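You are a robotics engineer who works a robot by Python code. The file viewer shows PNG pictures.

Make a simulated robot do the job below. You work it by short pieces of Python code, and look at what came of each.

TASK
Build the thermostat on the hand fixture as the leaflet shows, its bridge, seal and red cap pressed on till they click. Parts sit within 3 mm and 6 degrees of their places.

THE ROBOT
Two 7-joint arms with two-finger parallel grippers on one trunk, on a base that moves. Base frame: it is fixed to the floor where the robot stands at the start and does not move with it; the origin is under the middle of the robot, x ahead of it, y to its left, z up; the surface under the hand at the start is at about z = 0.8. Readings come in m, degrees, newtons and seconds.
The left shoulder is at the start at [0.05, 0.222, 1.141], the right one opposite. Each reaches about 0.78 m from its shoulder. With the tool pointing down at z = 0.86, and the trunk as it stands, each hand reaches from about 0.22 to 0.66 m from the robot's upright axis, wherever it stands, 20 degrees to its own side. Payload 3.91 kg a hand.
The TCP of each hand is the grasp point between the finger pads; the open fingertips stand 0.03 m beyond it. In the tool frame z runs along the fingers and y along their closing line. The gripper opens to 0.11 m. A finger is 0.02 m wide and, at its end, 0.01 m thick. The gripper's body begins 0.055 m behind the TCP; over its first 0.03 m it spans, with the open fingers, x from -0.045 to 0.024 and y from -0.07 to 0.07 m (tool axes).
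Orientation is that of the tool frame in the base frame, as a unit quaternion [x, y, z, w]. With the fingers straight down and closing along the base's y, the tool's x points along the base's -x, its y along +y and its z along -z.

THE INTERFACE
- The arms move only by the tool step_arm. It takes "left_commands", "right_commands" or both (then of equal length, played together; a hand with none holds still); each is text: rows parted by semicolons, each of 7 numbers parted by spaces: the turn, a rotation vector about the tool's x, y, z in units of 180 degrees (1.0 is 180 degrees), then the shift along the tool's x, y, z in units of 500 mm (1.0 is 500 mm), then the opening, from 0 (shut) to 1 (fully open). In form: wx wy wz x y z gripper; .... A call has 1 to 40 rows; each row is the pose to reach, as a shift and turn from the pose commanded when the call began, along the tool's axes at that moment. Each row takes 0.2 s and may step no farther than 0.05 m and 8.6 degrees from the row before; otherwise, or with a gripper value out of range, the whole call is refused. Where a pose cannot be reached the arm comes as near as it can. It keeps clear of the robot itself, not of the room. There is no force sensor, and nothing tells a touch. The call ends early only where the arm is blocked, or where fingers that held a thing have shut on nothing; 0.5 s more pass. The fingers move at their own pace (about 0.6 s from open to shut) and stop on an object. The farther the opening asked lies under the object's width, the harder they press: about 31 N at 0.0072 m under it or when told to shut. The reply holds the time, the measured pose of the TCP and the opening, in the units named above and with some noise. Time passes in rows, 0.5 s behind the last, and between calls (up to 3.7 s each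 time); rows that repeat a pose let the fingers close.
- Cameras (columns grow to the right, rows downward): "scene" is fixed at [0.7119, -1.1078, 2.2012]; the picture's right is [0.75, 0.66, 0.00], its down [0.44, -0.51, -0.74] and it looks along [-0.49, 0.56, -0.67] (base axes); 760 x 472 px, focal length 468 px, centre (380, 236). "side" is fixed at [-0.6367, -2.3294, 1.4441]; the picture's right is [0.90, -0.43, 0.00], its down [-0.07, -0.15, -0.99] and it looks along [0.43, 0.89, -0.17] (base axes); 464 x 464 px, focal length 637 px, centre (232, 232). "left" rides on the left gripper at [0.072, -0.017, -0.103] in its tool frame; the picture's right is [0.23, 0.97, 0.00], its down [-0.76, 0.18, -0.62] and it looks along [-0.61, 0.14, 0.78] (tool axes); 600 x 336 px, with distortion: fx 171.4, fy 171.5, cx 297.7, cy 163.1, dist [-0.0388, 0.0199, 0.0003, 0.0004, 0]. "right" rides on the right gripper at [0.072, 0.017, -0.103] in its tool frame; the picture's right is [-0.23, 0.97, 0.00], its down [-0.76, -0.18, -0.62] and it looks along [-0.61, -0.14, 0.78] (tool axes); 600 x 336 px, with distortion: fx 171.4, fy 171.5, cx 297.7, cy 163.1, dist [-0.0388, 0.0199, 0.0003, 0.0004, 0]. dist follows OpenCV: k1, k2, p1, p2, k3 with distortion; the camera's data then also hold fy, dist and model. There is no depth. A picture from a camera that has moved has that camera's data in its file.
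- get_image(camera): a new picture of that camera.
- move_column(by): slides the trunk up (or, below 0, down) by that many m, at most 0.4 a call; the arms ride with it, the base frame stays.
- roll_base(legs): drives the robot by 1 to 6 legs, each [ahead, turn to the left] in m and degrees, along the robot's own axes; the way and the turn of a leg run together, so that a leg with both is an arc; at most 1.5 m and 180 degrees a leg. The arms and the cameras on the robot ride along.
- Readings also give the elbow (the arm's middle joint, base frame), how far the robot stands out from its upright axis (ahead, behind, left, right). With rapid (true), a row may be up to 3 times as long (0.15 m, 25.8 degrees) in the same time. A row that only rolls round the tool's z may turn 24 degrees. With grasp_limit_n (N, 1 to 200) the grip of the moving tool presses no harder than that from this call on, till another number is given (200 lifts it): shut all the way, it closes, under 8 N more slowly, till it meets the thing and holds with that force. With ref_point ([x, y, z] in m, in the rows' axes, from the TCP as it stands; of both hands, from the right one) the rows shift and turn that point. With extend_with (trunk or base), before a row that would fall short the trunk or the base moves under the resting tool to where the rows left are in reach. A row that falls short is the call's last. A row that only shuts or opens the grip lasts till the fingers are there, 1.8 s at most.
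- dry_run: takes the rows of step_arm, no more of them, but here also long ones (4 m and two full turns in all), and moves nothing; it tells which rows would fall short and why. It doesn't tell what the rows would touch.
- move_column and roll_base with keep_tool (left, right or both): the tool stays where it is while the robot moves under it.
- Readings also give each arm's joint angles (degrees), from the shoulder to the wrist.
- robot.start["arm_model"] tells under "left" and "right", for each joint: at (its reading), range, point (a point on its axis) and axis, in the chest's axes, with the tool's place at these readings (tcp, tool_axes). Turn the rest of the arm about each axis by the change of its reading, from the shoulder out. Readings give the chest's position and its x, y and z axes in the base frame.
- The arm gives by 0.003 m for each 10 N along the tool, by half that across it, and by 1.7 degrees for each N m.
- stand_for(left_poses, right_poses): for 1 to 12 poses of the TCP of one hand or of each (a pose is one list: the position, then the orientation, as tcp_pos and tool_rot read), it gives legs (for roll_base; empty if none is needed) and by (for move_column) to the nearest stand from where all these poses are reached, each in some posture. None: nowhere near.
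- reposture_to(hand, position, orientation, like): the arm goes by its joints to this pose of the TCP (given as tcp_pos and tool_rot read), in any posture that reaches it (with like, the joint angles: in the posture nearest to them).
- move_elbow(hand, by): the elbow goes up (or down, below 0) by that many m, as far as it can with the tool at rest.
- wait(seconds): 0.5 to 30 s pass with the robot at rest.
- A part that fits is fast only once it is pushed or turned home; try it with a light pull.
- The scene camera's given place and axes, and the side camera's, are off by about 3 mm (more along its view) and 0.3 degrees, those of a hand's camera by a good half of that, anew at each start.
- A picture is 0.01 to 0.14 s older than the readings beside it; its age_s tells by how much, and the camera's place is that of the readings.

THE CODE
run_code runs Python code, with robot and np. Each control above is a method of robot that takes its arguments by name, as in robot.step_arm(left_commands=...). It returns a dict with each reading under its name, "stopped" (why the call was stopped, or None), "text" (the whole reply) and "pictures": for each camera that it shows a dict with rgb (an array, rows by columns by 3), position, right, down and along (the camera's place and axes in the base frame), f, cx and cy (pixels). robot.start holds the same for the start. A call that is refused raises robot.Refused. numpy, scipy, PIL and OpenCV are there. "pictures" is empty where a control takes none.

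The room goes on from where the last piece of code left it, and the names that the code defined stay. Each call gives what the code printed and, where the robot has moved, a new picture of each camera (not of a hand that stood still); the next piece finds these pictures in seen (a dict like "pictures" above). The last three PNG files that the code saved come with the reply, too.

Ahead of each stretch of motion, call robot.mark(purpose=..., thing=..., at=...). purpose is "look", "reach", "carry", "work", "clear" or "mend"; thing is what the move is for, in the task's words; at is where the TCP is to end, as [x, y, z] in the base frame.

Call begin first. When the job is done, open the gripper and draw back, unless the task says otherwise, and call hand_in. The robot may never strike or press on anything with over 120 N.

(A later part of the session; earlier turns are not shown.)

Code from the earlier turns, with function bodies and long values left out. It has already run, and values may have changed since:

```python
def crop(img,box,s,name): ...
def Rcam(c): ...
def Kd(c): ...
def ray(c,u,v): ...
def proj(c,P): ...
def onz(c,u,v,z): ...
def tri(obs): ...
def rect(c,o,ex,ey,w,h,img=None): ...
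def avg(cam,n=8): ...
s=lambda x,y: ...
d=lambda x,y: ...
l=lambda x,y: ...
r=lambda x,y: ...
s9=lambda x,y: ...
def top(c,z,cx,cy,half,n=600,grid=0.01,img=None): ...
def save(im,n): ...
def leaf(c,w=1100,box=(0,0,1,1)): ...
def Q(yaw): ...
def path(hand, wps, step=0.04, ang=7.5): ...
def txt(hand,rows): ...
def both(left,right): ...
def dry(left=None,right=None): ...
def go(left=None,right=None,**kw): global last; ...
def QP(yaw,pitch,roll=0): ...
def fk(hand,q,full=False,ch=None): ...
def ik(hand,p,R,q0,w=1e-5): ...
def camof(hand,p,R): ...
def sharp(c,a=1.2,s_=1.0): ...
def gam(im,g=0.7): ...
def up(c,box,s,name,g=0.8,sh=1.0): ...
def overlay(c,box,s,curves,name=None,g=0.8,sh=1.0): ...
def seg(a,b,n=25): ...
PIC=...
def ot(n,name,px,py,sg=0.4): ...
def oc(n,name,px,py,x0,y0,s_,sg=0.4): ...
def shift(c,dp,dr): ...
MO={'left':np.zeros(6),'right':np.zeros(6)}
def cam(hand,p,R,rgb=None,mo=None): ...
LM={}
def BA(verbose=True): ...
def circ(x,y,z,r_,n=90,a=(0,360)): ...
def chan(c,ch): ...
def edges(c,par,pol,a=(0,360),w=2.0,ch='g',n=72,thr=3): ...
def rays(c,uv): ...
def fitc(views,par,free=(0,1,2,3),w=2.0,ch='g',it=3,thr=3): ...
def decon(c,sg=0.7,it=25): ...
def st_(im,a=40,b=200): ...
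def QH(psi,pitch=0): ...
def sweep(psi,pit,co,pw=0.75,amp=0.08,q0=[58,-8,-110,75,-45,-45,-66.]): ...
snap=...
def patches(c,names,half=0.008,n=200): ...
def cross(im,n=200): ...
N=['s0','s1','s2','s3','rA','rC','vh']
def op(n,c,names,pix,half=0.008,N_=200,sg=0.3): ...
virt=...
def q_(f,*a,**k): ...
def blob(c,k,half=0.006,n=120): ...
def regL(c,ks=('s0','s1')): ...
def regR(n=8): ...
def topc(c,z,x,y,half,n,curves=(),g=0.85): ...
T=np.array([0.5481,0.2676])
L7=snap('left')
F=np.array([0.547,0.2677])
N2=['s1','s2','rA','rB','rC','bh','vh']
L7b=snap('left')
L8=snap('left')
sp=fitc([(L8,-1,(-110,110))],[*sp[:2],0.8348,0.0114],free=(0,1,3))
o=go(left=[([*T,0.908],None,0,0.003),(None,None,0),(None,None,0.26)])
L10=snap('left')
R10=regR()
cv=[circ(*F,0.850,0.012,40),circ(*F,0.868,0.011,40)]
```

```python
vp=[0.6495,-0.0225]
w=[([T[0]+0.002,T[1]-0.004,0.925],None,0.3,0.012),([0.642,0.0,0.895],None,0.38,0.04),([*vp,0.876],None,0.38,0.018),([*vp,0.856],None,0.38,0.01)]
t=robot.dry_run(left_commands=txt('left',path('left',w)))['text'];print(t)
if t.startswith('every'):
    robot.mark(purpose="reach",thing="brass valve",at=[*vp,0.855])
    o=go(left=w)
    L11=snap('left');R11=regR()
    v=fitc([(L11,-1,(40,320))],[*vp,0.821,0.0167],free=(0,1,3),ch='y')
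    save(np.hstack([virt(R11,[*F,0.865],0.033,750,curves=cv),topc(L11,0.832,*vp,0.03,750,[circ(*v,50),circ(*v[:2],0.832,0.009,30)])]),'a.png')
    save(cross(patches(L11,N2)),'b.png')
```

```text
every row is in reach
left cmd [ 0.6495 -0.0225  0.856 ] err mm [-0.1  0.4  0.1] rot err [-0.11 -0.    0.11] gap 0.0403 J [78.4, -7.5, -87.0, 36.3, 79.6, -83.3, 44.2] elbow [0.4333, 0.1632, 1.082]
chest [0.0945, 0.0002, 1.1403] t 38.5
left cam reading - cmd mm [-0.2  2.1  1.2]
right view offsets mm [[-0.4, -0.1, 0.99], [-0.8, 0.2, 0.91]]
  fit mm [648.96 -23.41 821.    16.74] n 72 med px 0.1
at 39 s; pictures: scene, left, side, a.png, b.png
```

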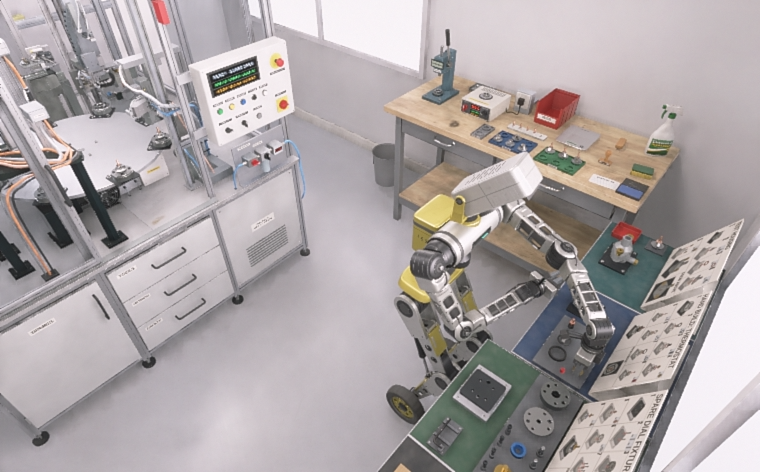

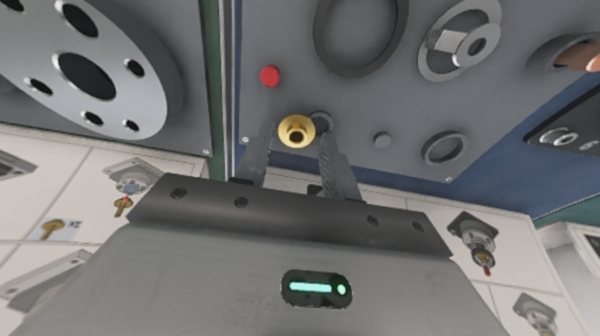

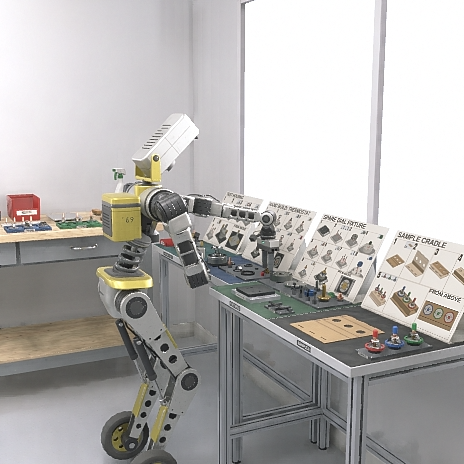

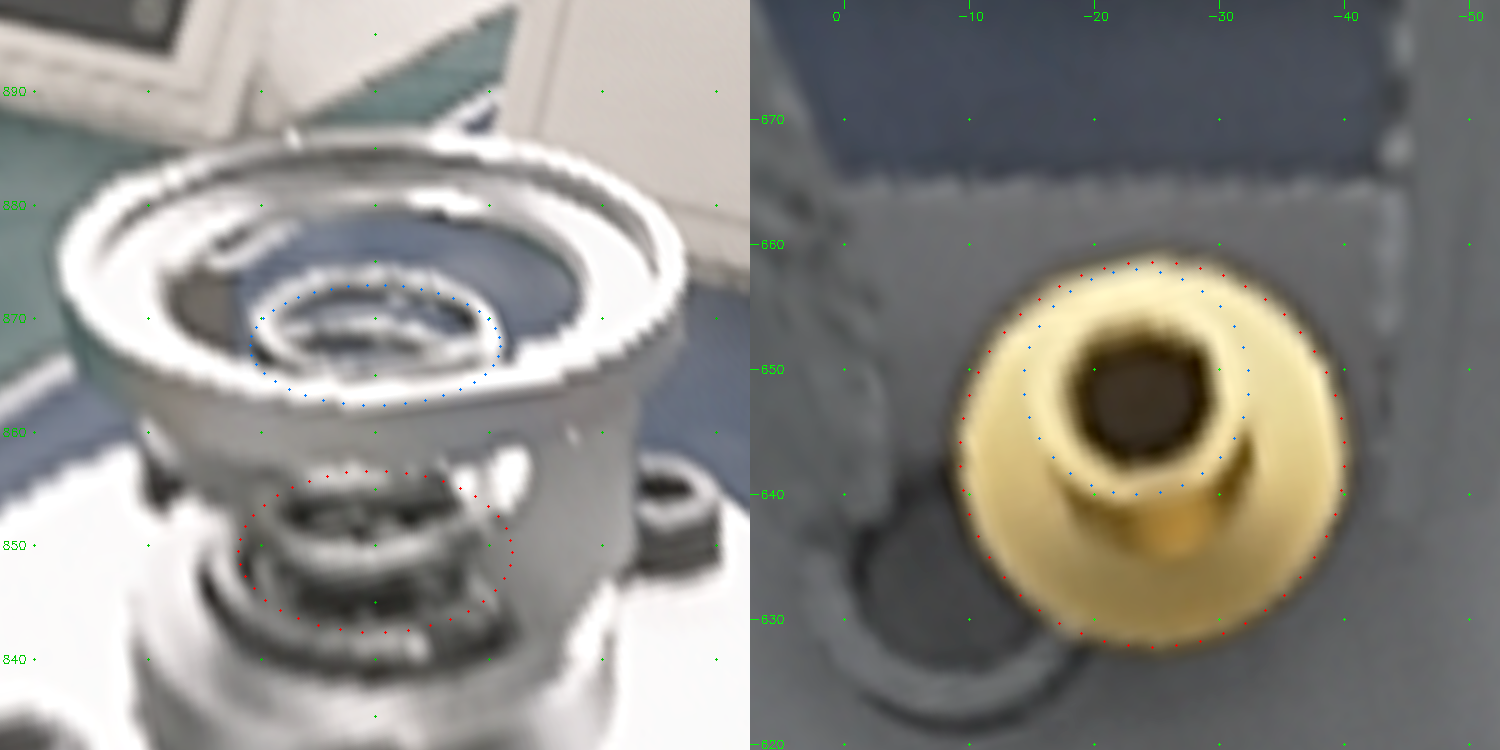

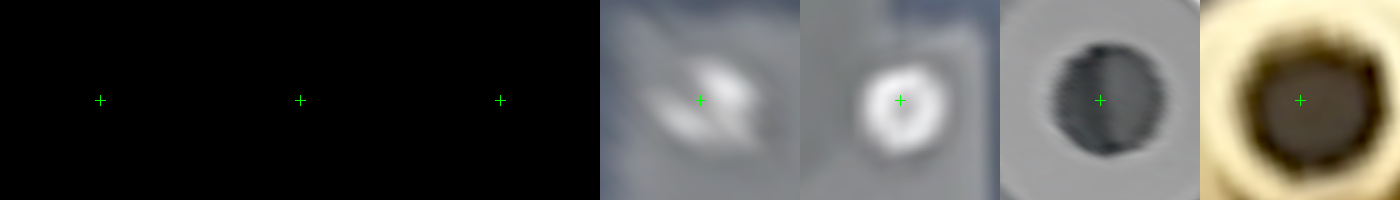

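```python
g=[0.649,-0.0234,0.8545]
robot.mark(purpose="reach",thing="brass valve",at=g)
o=go(left=[(g,None,0.22),(None,None,0.0),(None,None,0.0)],grasp_limit_n=12)
if 0.014<o['left_finger_gap']<0.021:
    robot.mark(purpose="carry",thing="brass valve",at=[*T,0.906])
    o=go(left=[([*g[:2],0.868],None,0,0.007),([0.64,0.005,0.915],None,0,0.022),([0.553,0.255,0.942],None,0,0.035),([*T,0.935],None,0,0.009),([*T,0.9225],None,0,0.006)])
    L12=snap('left');R12=regR()
    dz=0.9225-g[2]
    v=fitc([(L12,-1,(140,220),(-35,35)),(R12,-1,(20,230))],[*F,0.821+dz,0.0167],ch='y')
    cv=[circ(*F,0.8695,0.0092,40),circ(*F,0.821+dz,0.0167,40),circ(*F,0.8065+dz,0.008,40),circ(*F,0.832+dz,0.009,40)]
    save(np.hstack([virt(R12,[*F,0.88],0.033,750,curves=cv),topc(L12,0.821+dz,*F,0.036,750,cv)]),'a.png')
    save(cross(np.vstack([patches(c,N[:5]) for c in (L12,R12)])),'b.png')
```

```text
left cmd [ 0.649  -0.0234  0.8545] err mm [ 0.9 -0.5  0.2] rot err [-0.11 -0.11 -0.  ] gap 0.0174 J [78.2, -7.9, -87.0, 35.9, 79.4, -83.2, 44.1] elbow [0.4322, 0.1614, 1.0836]
chest [0.0946, 0.0002, 1.1403] t 40.4
left cmd [0.5481 0.2676 0.9225] err mm [-0.1  0.6  0. ] rot err [-0.11 -0.11 -0.  ] gap 0.0174 J [81.3, 55.4, -83.9, 100.1, 85.0, -89.7, 44.5] elbow [0.3273, 0.4542, 1.114]
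chest [0.0939, 0.0003, 1.1414] t 44.4
left cam reading - cmd mm [-2.4  1.   0.9]
right view offsets mm [[-0.3, 0.0, 0.99], [-0.7, 0.2, 0.91]]
  fit mm [548.2  266.66 888.64  17.03] n 155 med px 0.22
at 44 s; pictures: scene, left, side, a.png, b.png
```

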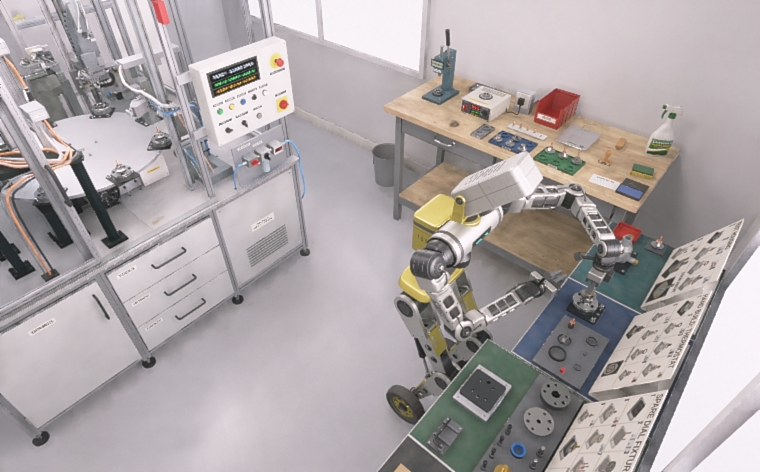

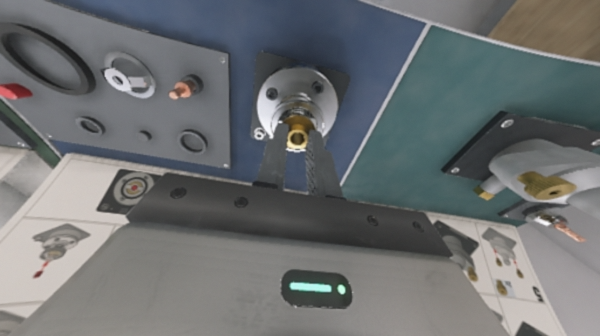

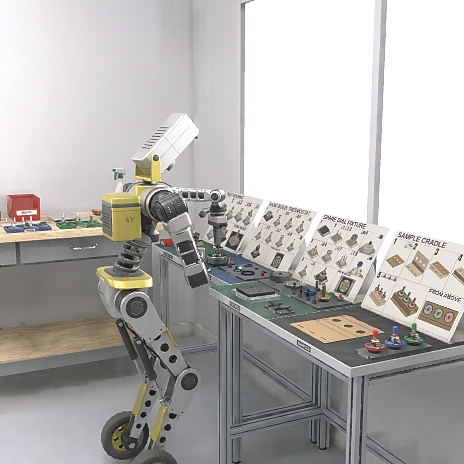

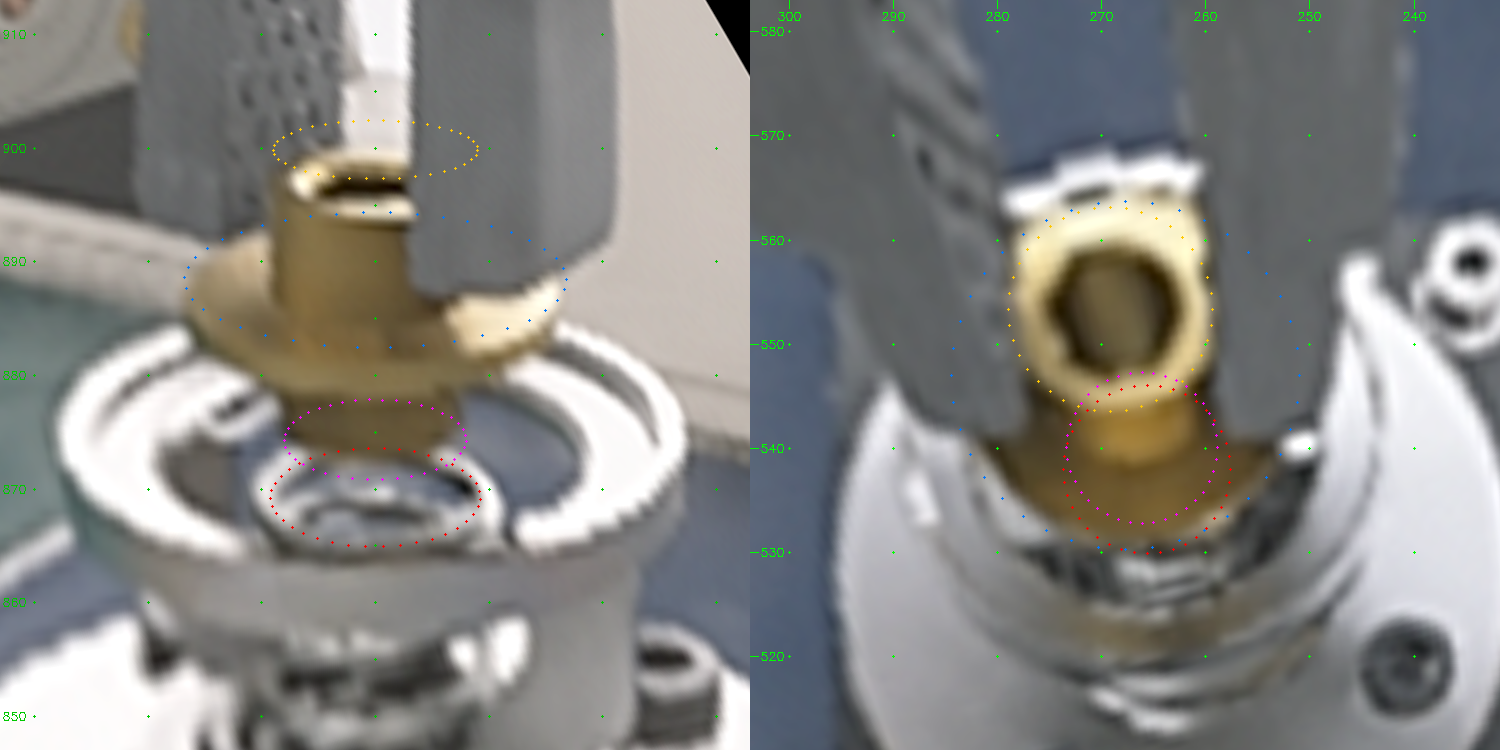

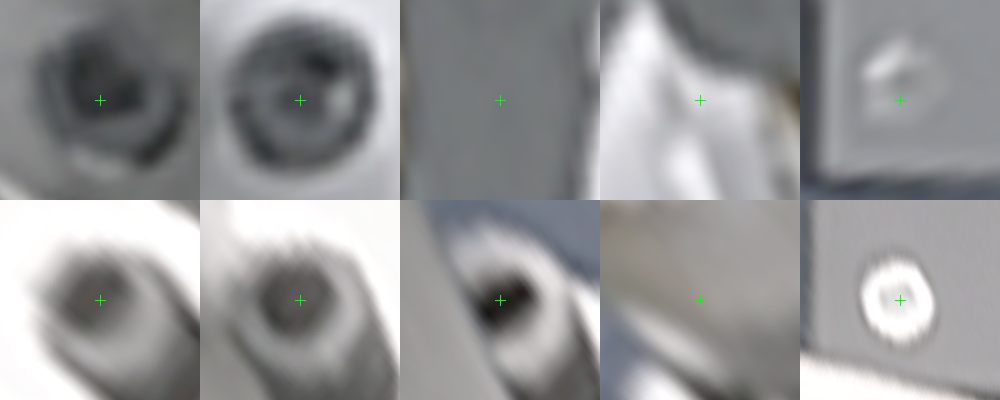

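```python
T2=T+[-0.0008,-0.0003]
robot.mark(purpose="carry",thing="brass valve",at=[*T2,0.9072])
o=go(left=[([*T2,0.919],None,0),([*T2,0.9072],None,0,0.003)])
L13=snap('left');R13=regR()
cv=[circ(*F,0.872,0.0167,40),circ(*F,0.8815,0.009,40)]
save(np.hstack([virt(R13,[*F,0.87],0.033,750,curves=cv),topc(L13,0.872,*F,0.036,750,cv)]),'a.png')
```

```text
left cmd [0.5473 0.2673 0.9072] err mm [-0.5  0.   1.9] rot err [-0.11 -0.11 -0.  ] gap 0.0174 J [79.6, 55.2, -84.5, 99.9, 83.7, -87.9, 44.5] elbow [0.3272, 0.456, 1.1104]
chest [0.0938, 0.0003, 1.1414] t 45.8
left cam reading - cmd mm [-1.9  0.5  2.4]
right view offsets mm [[-0.4, -0.2, 0.99], [-0.8, 0.2, 0.91]]
at 46 s; pictures: scene, left, side, a.png
```

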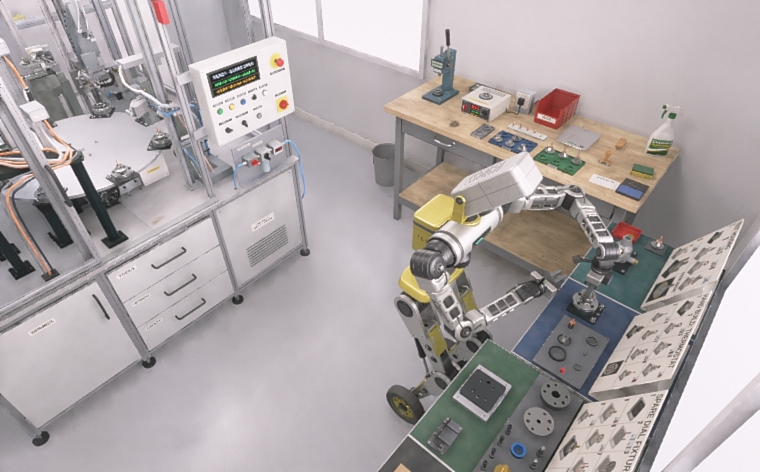

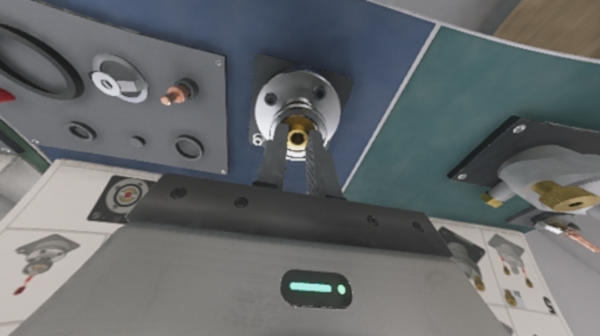

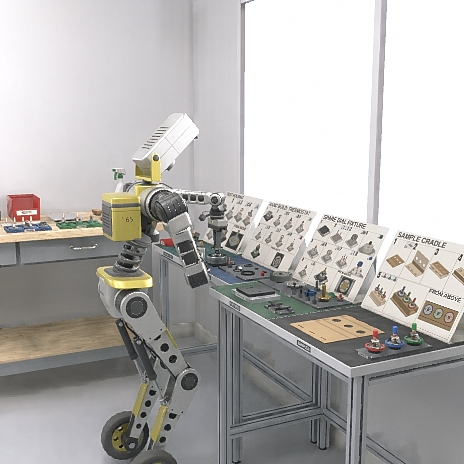

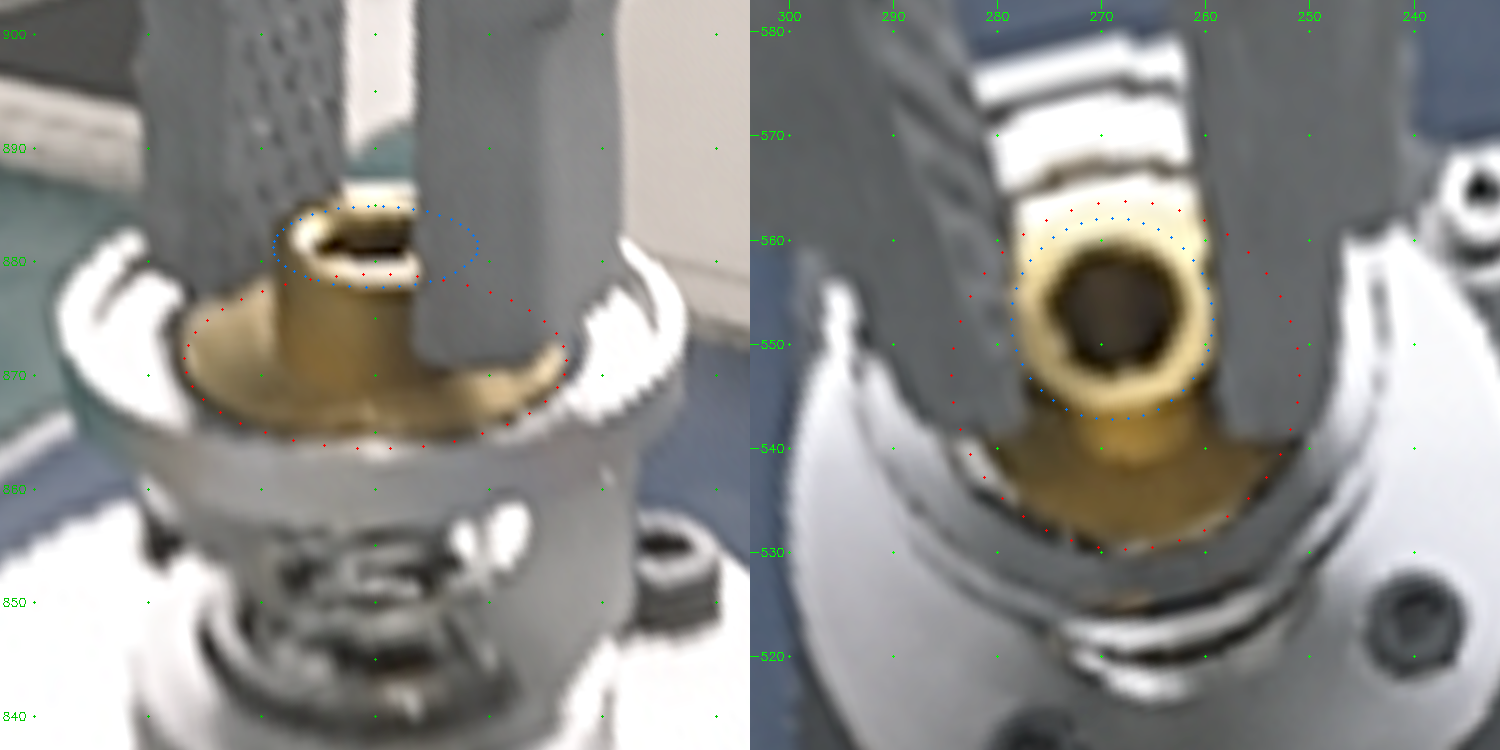

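```python
robot.mark(purpose="clear",thing="brass valve",at=[*T2,0.925])
o=go(left=[([*T2,0.9085],None,0.24),(None,None,0.26),([*T2,0.925],None,0.28,0.009)])
cp=[0.5524,0.142]
robot.mark(purpose="reach",thing="copper element",at=[*cp,0.869])
o=go(left=[([cp[0],cp[1]+0.008,0.908],None,0.28,0.035),([*cp,0.895],None,0.28,0.016),([*cp,0.870],None,0.28,0.01)])
L14=snap('left');R14=regR()
a=fitc([(L14,-1,(-70,70))],[*cp,0.853,0.004],free=(0,1,3),ch='r')
b=fitc([(L14,-1,(60,110),(250,300))],[*cp,0.834,0.0083],free=(1,3),ch='r')
save(np.hstack([virt(R14,[*F,0.87],0.033,750,curves=cv),topc(L14,0.853,*cp,0.03,750,[circ(*cp,0.853,0.004,20),circ(*cp,0.834,0.0083,30)])]),'a.png')
save(cross(patches(L14,['s0']+N2[:6])),'b.png')
save(np.hstack([virt(L14,[*F,0.87],0.033,750,curves=cv),virt(L14,[*LM['bh'][:2],0.82],0.04,750)]),'c.png')
```

```text
left cmd [0.5473 0.2673 0.925 ] err mm [-0.5  0.2  1.1] rot err [-0.11 -0.11 -0.  ] gap 0.0311 J [81.2, 55.4, -83.3, 100.4, 85.0, -90.2, 44.7] elbow [0.3266, 0.4562, 1.1179]
chest [0.0939, 0.0003, 1.1414] t 47.2
left cmd [0.5524 0.142  0.87  ] err mm [-0.1 -0.2 -0.9] rot err [-0.11 -0.11 -0.  ] gap 0.0311 J [76.6, 35.9, -87.3, 95.5, 78.7, -85.8, 59.7] elbow [0.3904, 0.3787, 1.086]
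chest [0.0939, 0.0003, 1.1417] t 49.3
left cam reading - cmd mm [-1.   2.4  0.3]
right view offsets mm [[-0.4, -0.1, 0.99], [-0.8, 0.2, 0.89]]
  fit mm [552.99 142.37 853.     4.49] n 72 med px 0.18
  fit mm [552.4  142.15 834.     8.  ] n 144 med px 0.21
at 49 s; pictures: scene, left, side, a.png, b.png, c.png
```

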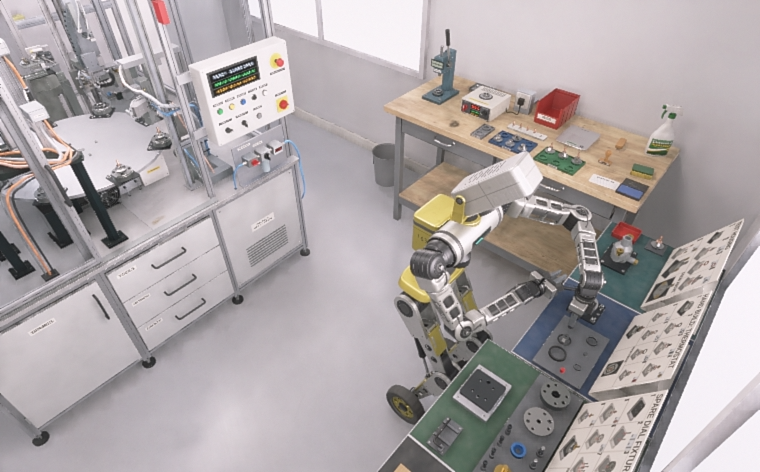

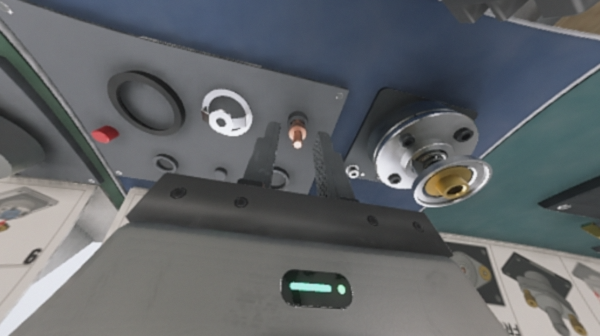

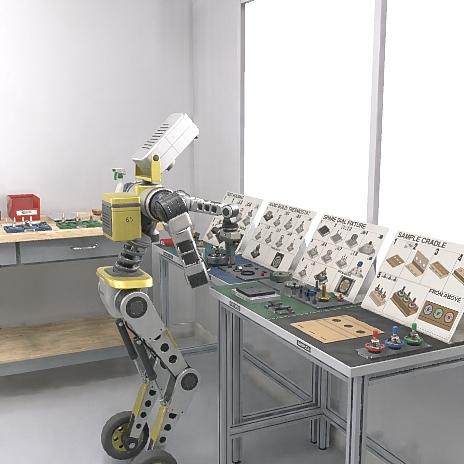

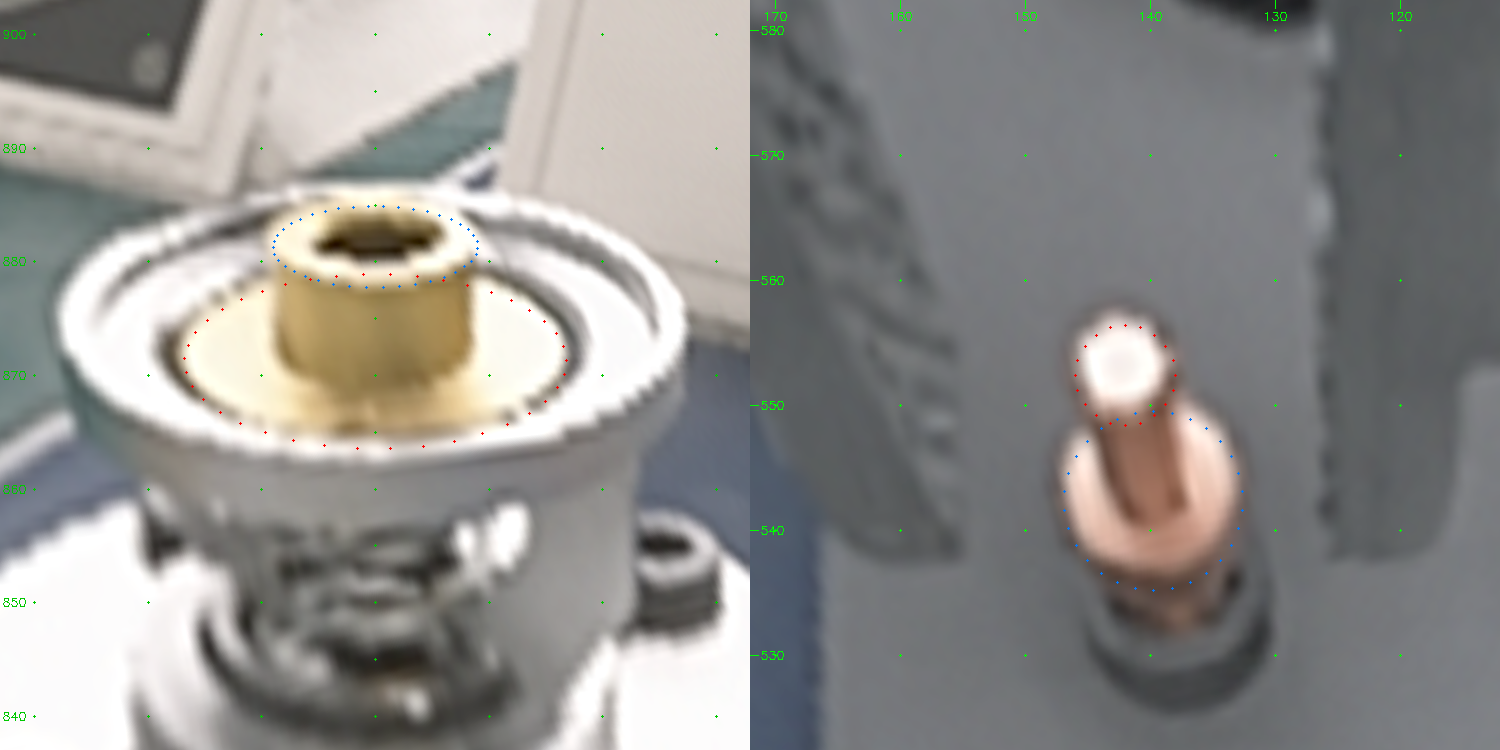

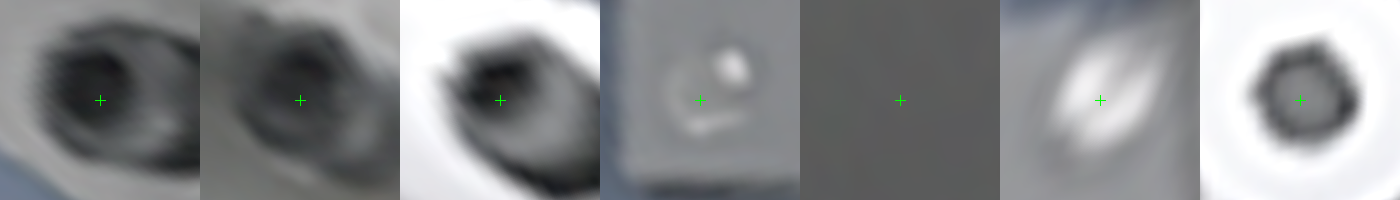

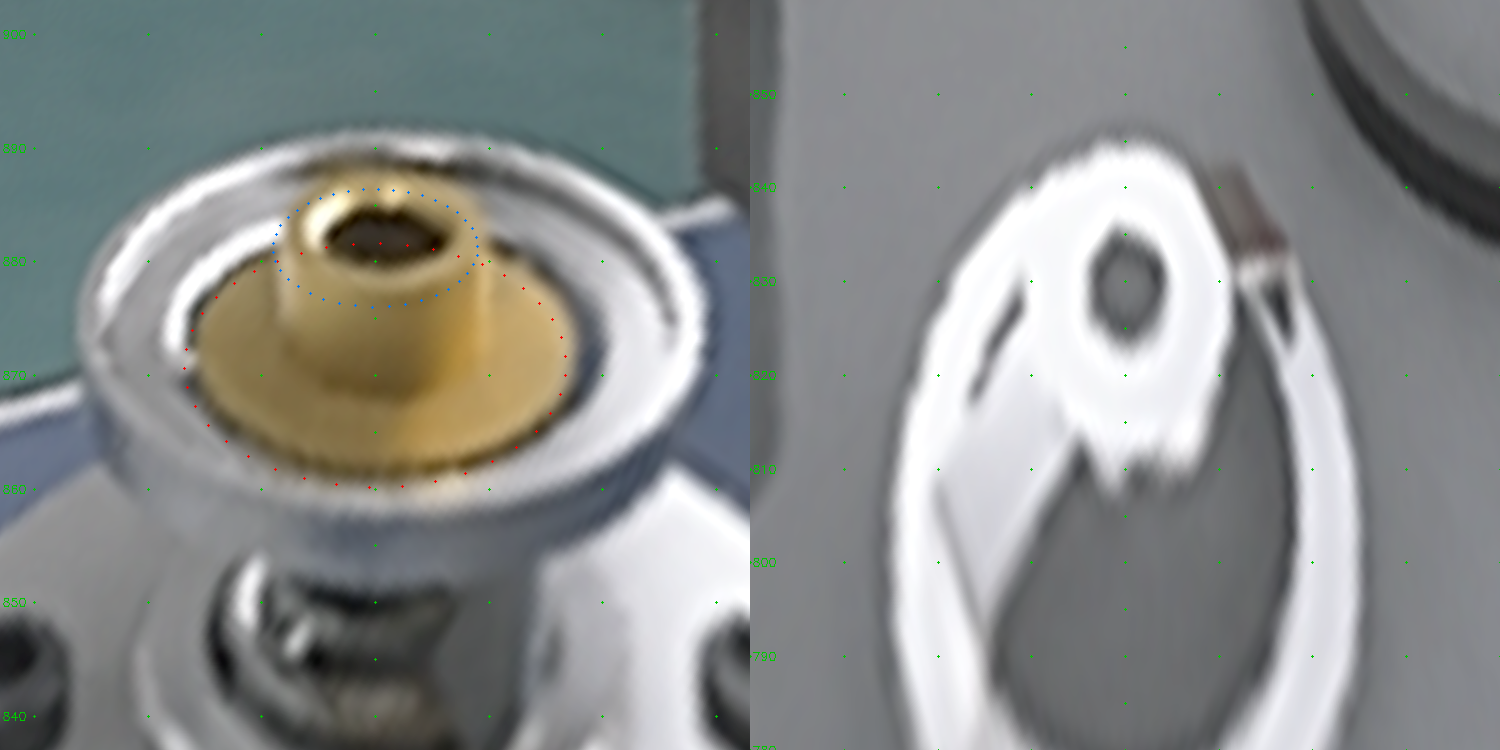

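```python
g=[0.5531,0.1423,0.869]
robot.mark(purpose="reach",thing="copper element",at=g)
o=go(left=[(g,None,0.14),(None,None,0.0),(None,None,0.0)],grasp_limit_n=12)
if 0.005<o['left_finger_gap']<0.011:
    T3=np.array([0.5478,0.2676])
    robot.mark(purpose="carry",thing="copper element",at=[*T3,0.921])
    o=go(left=[([*g[:2],0.890],None,0,0.007),([g[0],0.155,0.94],None,0,0.025),([T3[0],0.258,0.96],None,0,0.03),([*T3,0.956],None,0,0.011),([*T3,0.949],None,0,0.004)])
    L15=snap('left');R15=regR()
    dz=0.949-g[2]
    cv=[circ(*F,0.882,0.0058,30),circ(*F,0.807+dz,0.005,30),circ(*F,0.834+dz,0.008,30),circ(*F,0.853+dz,0.004,20)]
    save(np.hstack([virt(R15,[*F,0.9],0.033,750,curves=cv),topc(L15,0.89,F[0]+0.01,F[1],0.036,750,cv)]),'a.png')
    save(cross(np.vstack([patches(c,N[:5]) for c in (L15,R15)])),'b.png')
```

```text
left cmd [0.5531 0.1423 0.869 ] err mm [-0.1 -0.2 -0.2] rot err [-0.11 -0.11 -0.  ] gap 0.0067 J [76.5, 35.8, -87.2, 95.2, 78.6, -85.7, 59.5] elbow [0.3894, 0.3788, 1.0833]
chest [0.0939, 0.0003, 1.1417] t 51.0
left cmd [0.5478 0.2676 0.949 ] err mm [-1.6 -0.6  2.1] rot err [-0.11 -0.   -0.  ] gap 0.0067 J [82.7, 55.4, -80.8, 100.3, 86.5, -93.8, 44.5] elbow [0.329, 0.456, 1.1213]
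chest [0.0939, 0.0004, 1.1416] t 53.9
left cam reading - cmd mm [-1.4  2.   0.6]
right view offsets mm [[-0.4, 0.0, 0.99], [-0.7, 0.3, 0.89]]
at 54 s; pictures: scene, left, side, a.png, b.png
```

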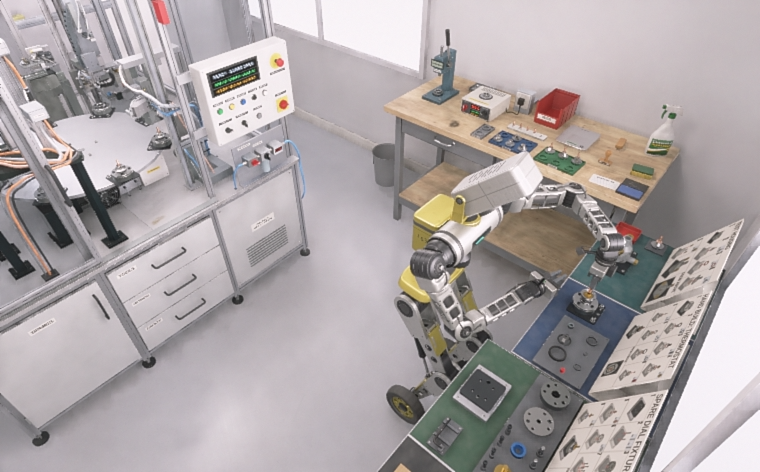

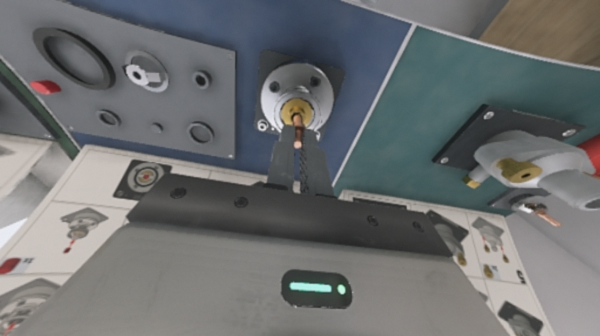

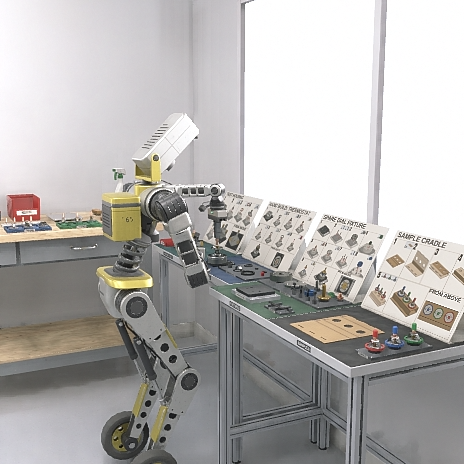

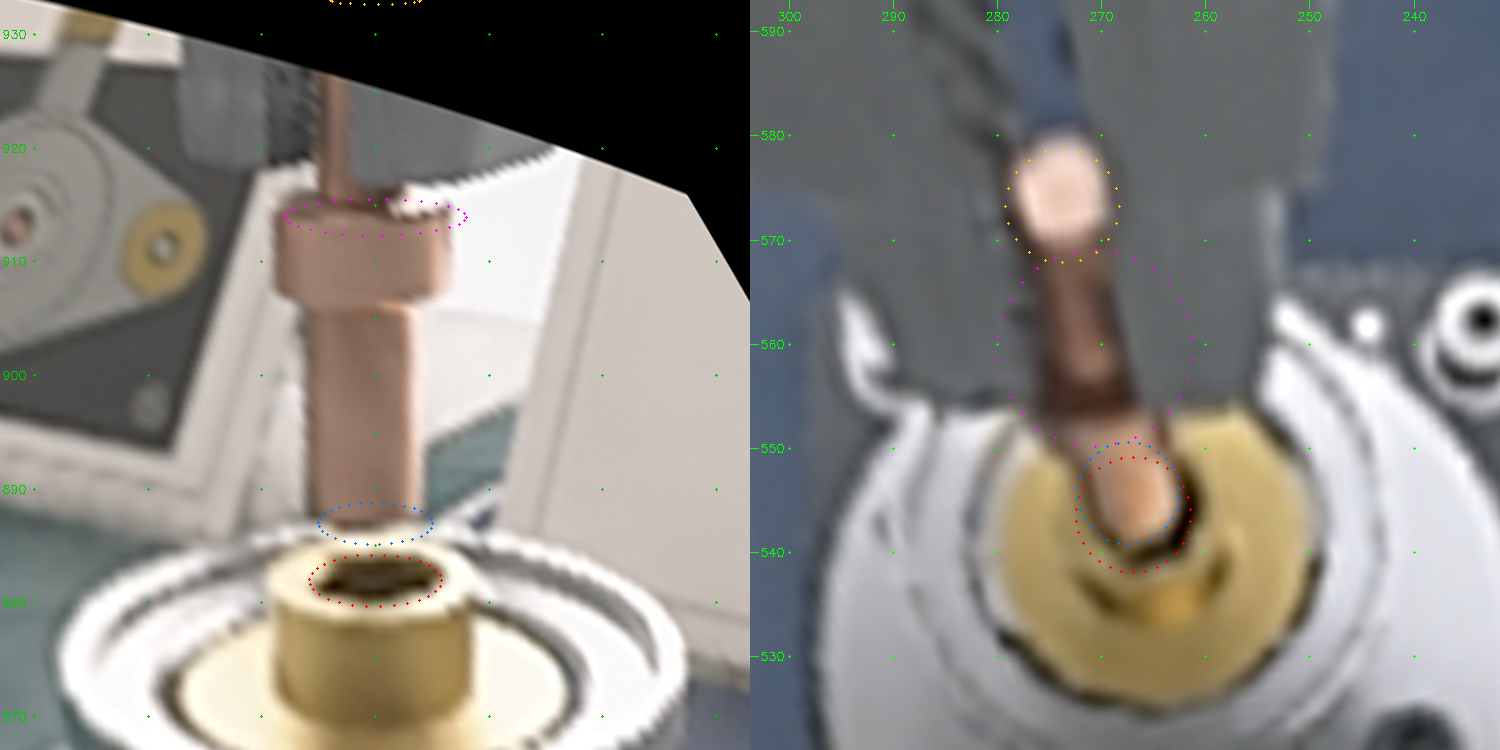

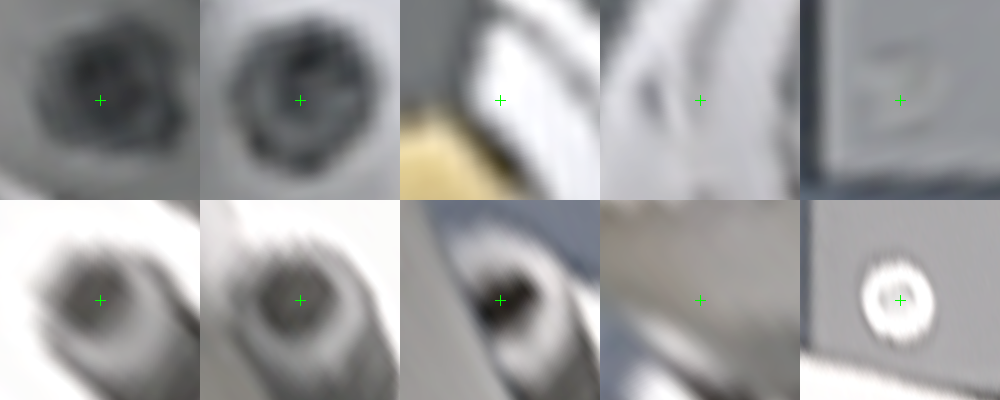

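```python
T3=T3+[0.0010,-0.00035]
robot.mark(purpose="carry",thing="copper element",at=[*T3,0.9238])
o=go(left=[([*T3,0.946],None,0),([*T3,0.940],None,0,0.002),([*T3,0.9238],None,0,0.0035)])
L16=snap('left');R16=regR()
cv=[circ(*F,0.882,0.009,30),circ(*F,0.889,0.0077,30)]
save(np.hstack([virt(R16,[*F,0.885],0.033,750,curves=cv),topc(L16,0.88,F[0]+0.005,F[1],0.036,750,cv)]),'a.png')
```

```text
left cmd [0.5488 0.2672 0.9238] err mm [ 0.6 -0.7  0.7] rot err [-0.11 -0.11 -0.  ] gap 0.0067 J [80.6, 55.1, -82.9, 99.8, 84.6, -90.1, 44.4] elbow [0.3292, 0.4554, 1.1138]
chest [0.0941, 0.0011, 1.1437] t 56.2
left cam reading - cmd mm [-1.5  2.5  1.1]
right view offsets mm [[-0.6, -0.7, 0.98], [-1.1, -0.1, 0.9]]
at 56 s; pictures: scene, left, side, a.png
```

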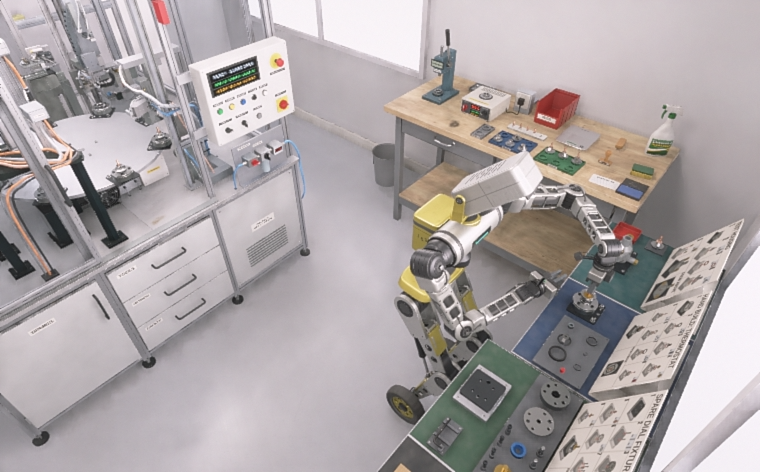

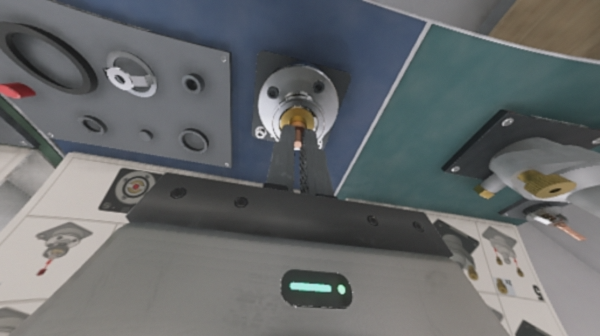

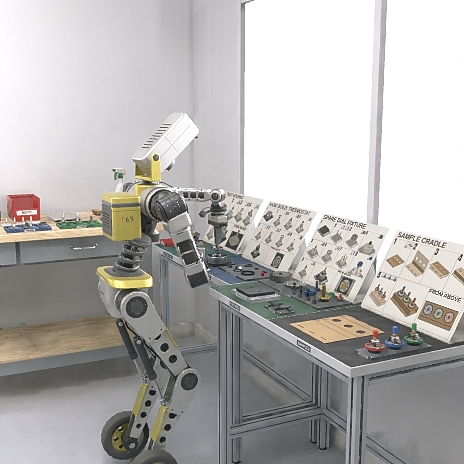

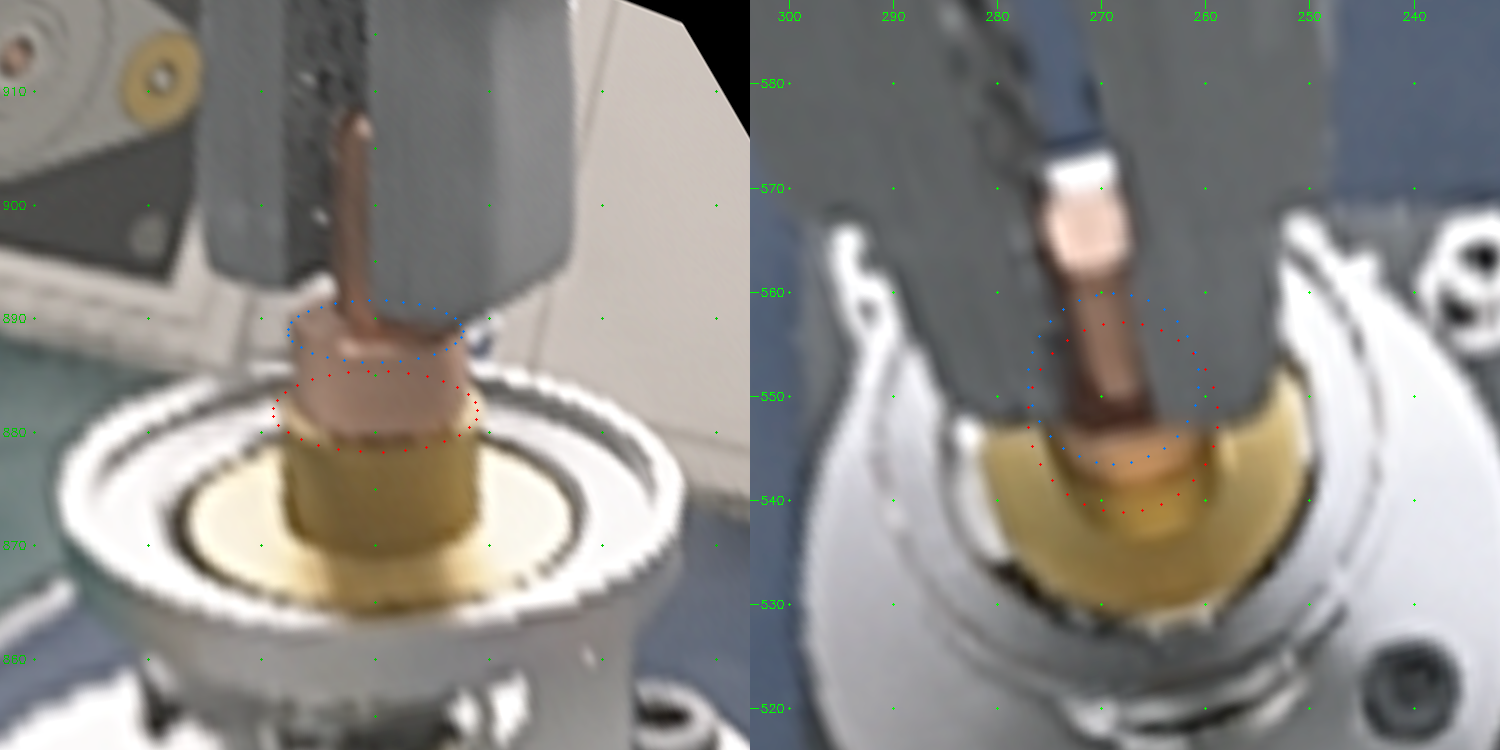

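```python
PIC['L7']=('left',L7,L7['pose'][0]+[0,0,-0.0005],L7['pose'][1]);PIC['L8']=('left',L8,L8['pose'][0]+[0,0,-0.0005],L8['pose'][1]);PIC['L11']=('left',L11,*L11['pose']);PIC['L14']=('left',L14,L14['pose'][0]+[-0.0005,0,-0.0005],L14['pose'][1])
op('L7',L7,N2,[None,(302,95),(501,101),(710,105),(907,100),(1107,99),None]);op('L8',L8,N2,[(100,94),(302,90),(506,95),None,(913,100),(1103,99),None])
op('L11',L11,N2,[None,None,None,(707,105),(903,108),(1109,99),None]);op('L14',L14,['s0']+N2[:6],[(91,88),(300,85),(497,85),(710,92),None,(1106,95),(1306,96)])
C=BA(False);print(MO)
L3c,L4c,L5c,L6c,L7c,L8c,L11c,L14c=[C[k] for k in('L3','L4','L5','L6','L7','L8','L11','L14')]
b=LM['bh'];print(b)
print('hole');bh=fitc([(L3c,1),(L7c,1),(L8c,1),(L11c,1),(L6c,1)],[*b,0.0044])
print('top');bt=fitc([(L3c,-1,(130,230)),(L8c,-1,(130,230)),(L11c,-1,(-50,50),(130,230)),(L6c,-1,(-80,30),(150,260))],[*b,0.011])
print('ring');br=fitc([(L3c,-1),(L4c,-1,(-60,60)),(L11c,-1),(L6c,-1,(0,180))],[*b[:2],0.809,0.024])
cv=[circ(*bt,30),circ(*br,50)]
save(np.hstack([topc(c,z,*b[:2],0.03,500,cv) for c,z in ((L8c,0.815),(L7c,0.815),(L3c,0.815))]),'a.png')
save(np.hstack([virt(c,[*b[:2],0.817],0.033,500,curves=cv) for c in (L11c,L6c,L13)]),'b.png')
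save(np.hstack([virt(c,[0.566,0,0.812],0.04,500) for c in (L14c,L12,C['D'])]),'c.png')
```

```text
{'left': array([ 0.0008,  0.0006,  0.0011, -0.0003, -0.0021, -0.0002]), 'right': array([-0.001 ,  0.0003, -0.0025, -0.0022, -0.0021,  0.0002])}
[0.5605 0.0731 0.828 ]
hole
  fit mm [560.49  73.13 828.11   4.49] n 360 med px 0.2
top
  fit mm [560.54  72.78 828.46  10.94] n 404 med px 0.23
ring
  fit mm [560.68  72.85 810.19  24.02] n 243 med px 0.14
at 56 s; pictures: a.png, b.png, c.png
```

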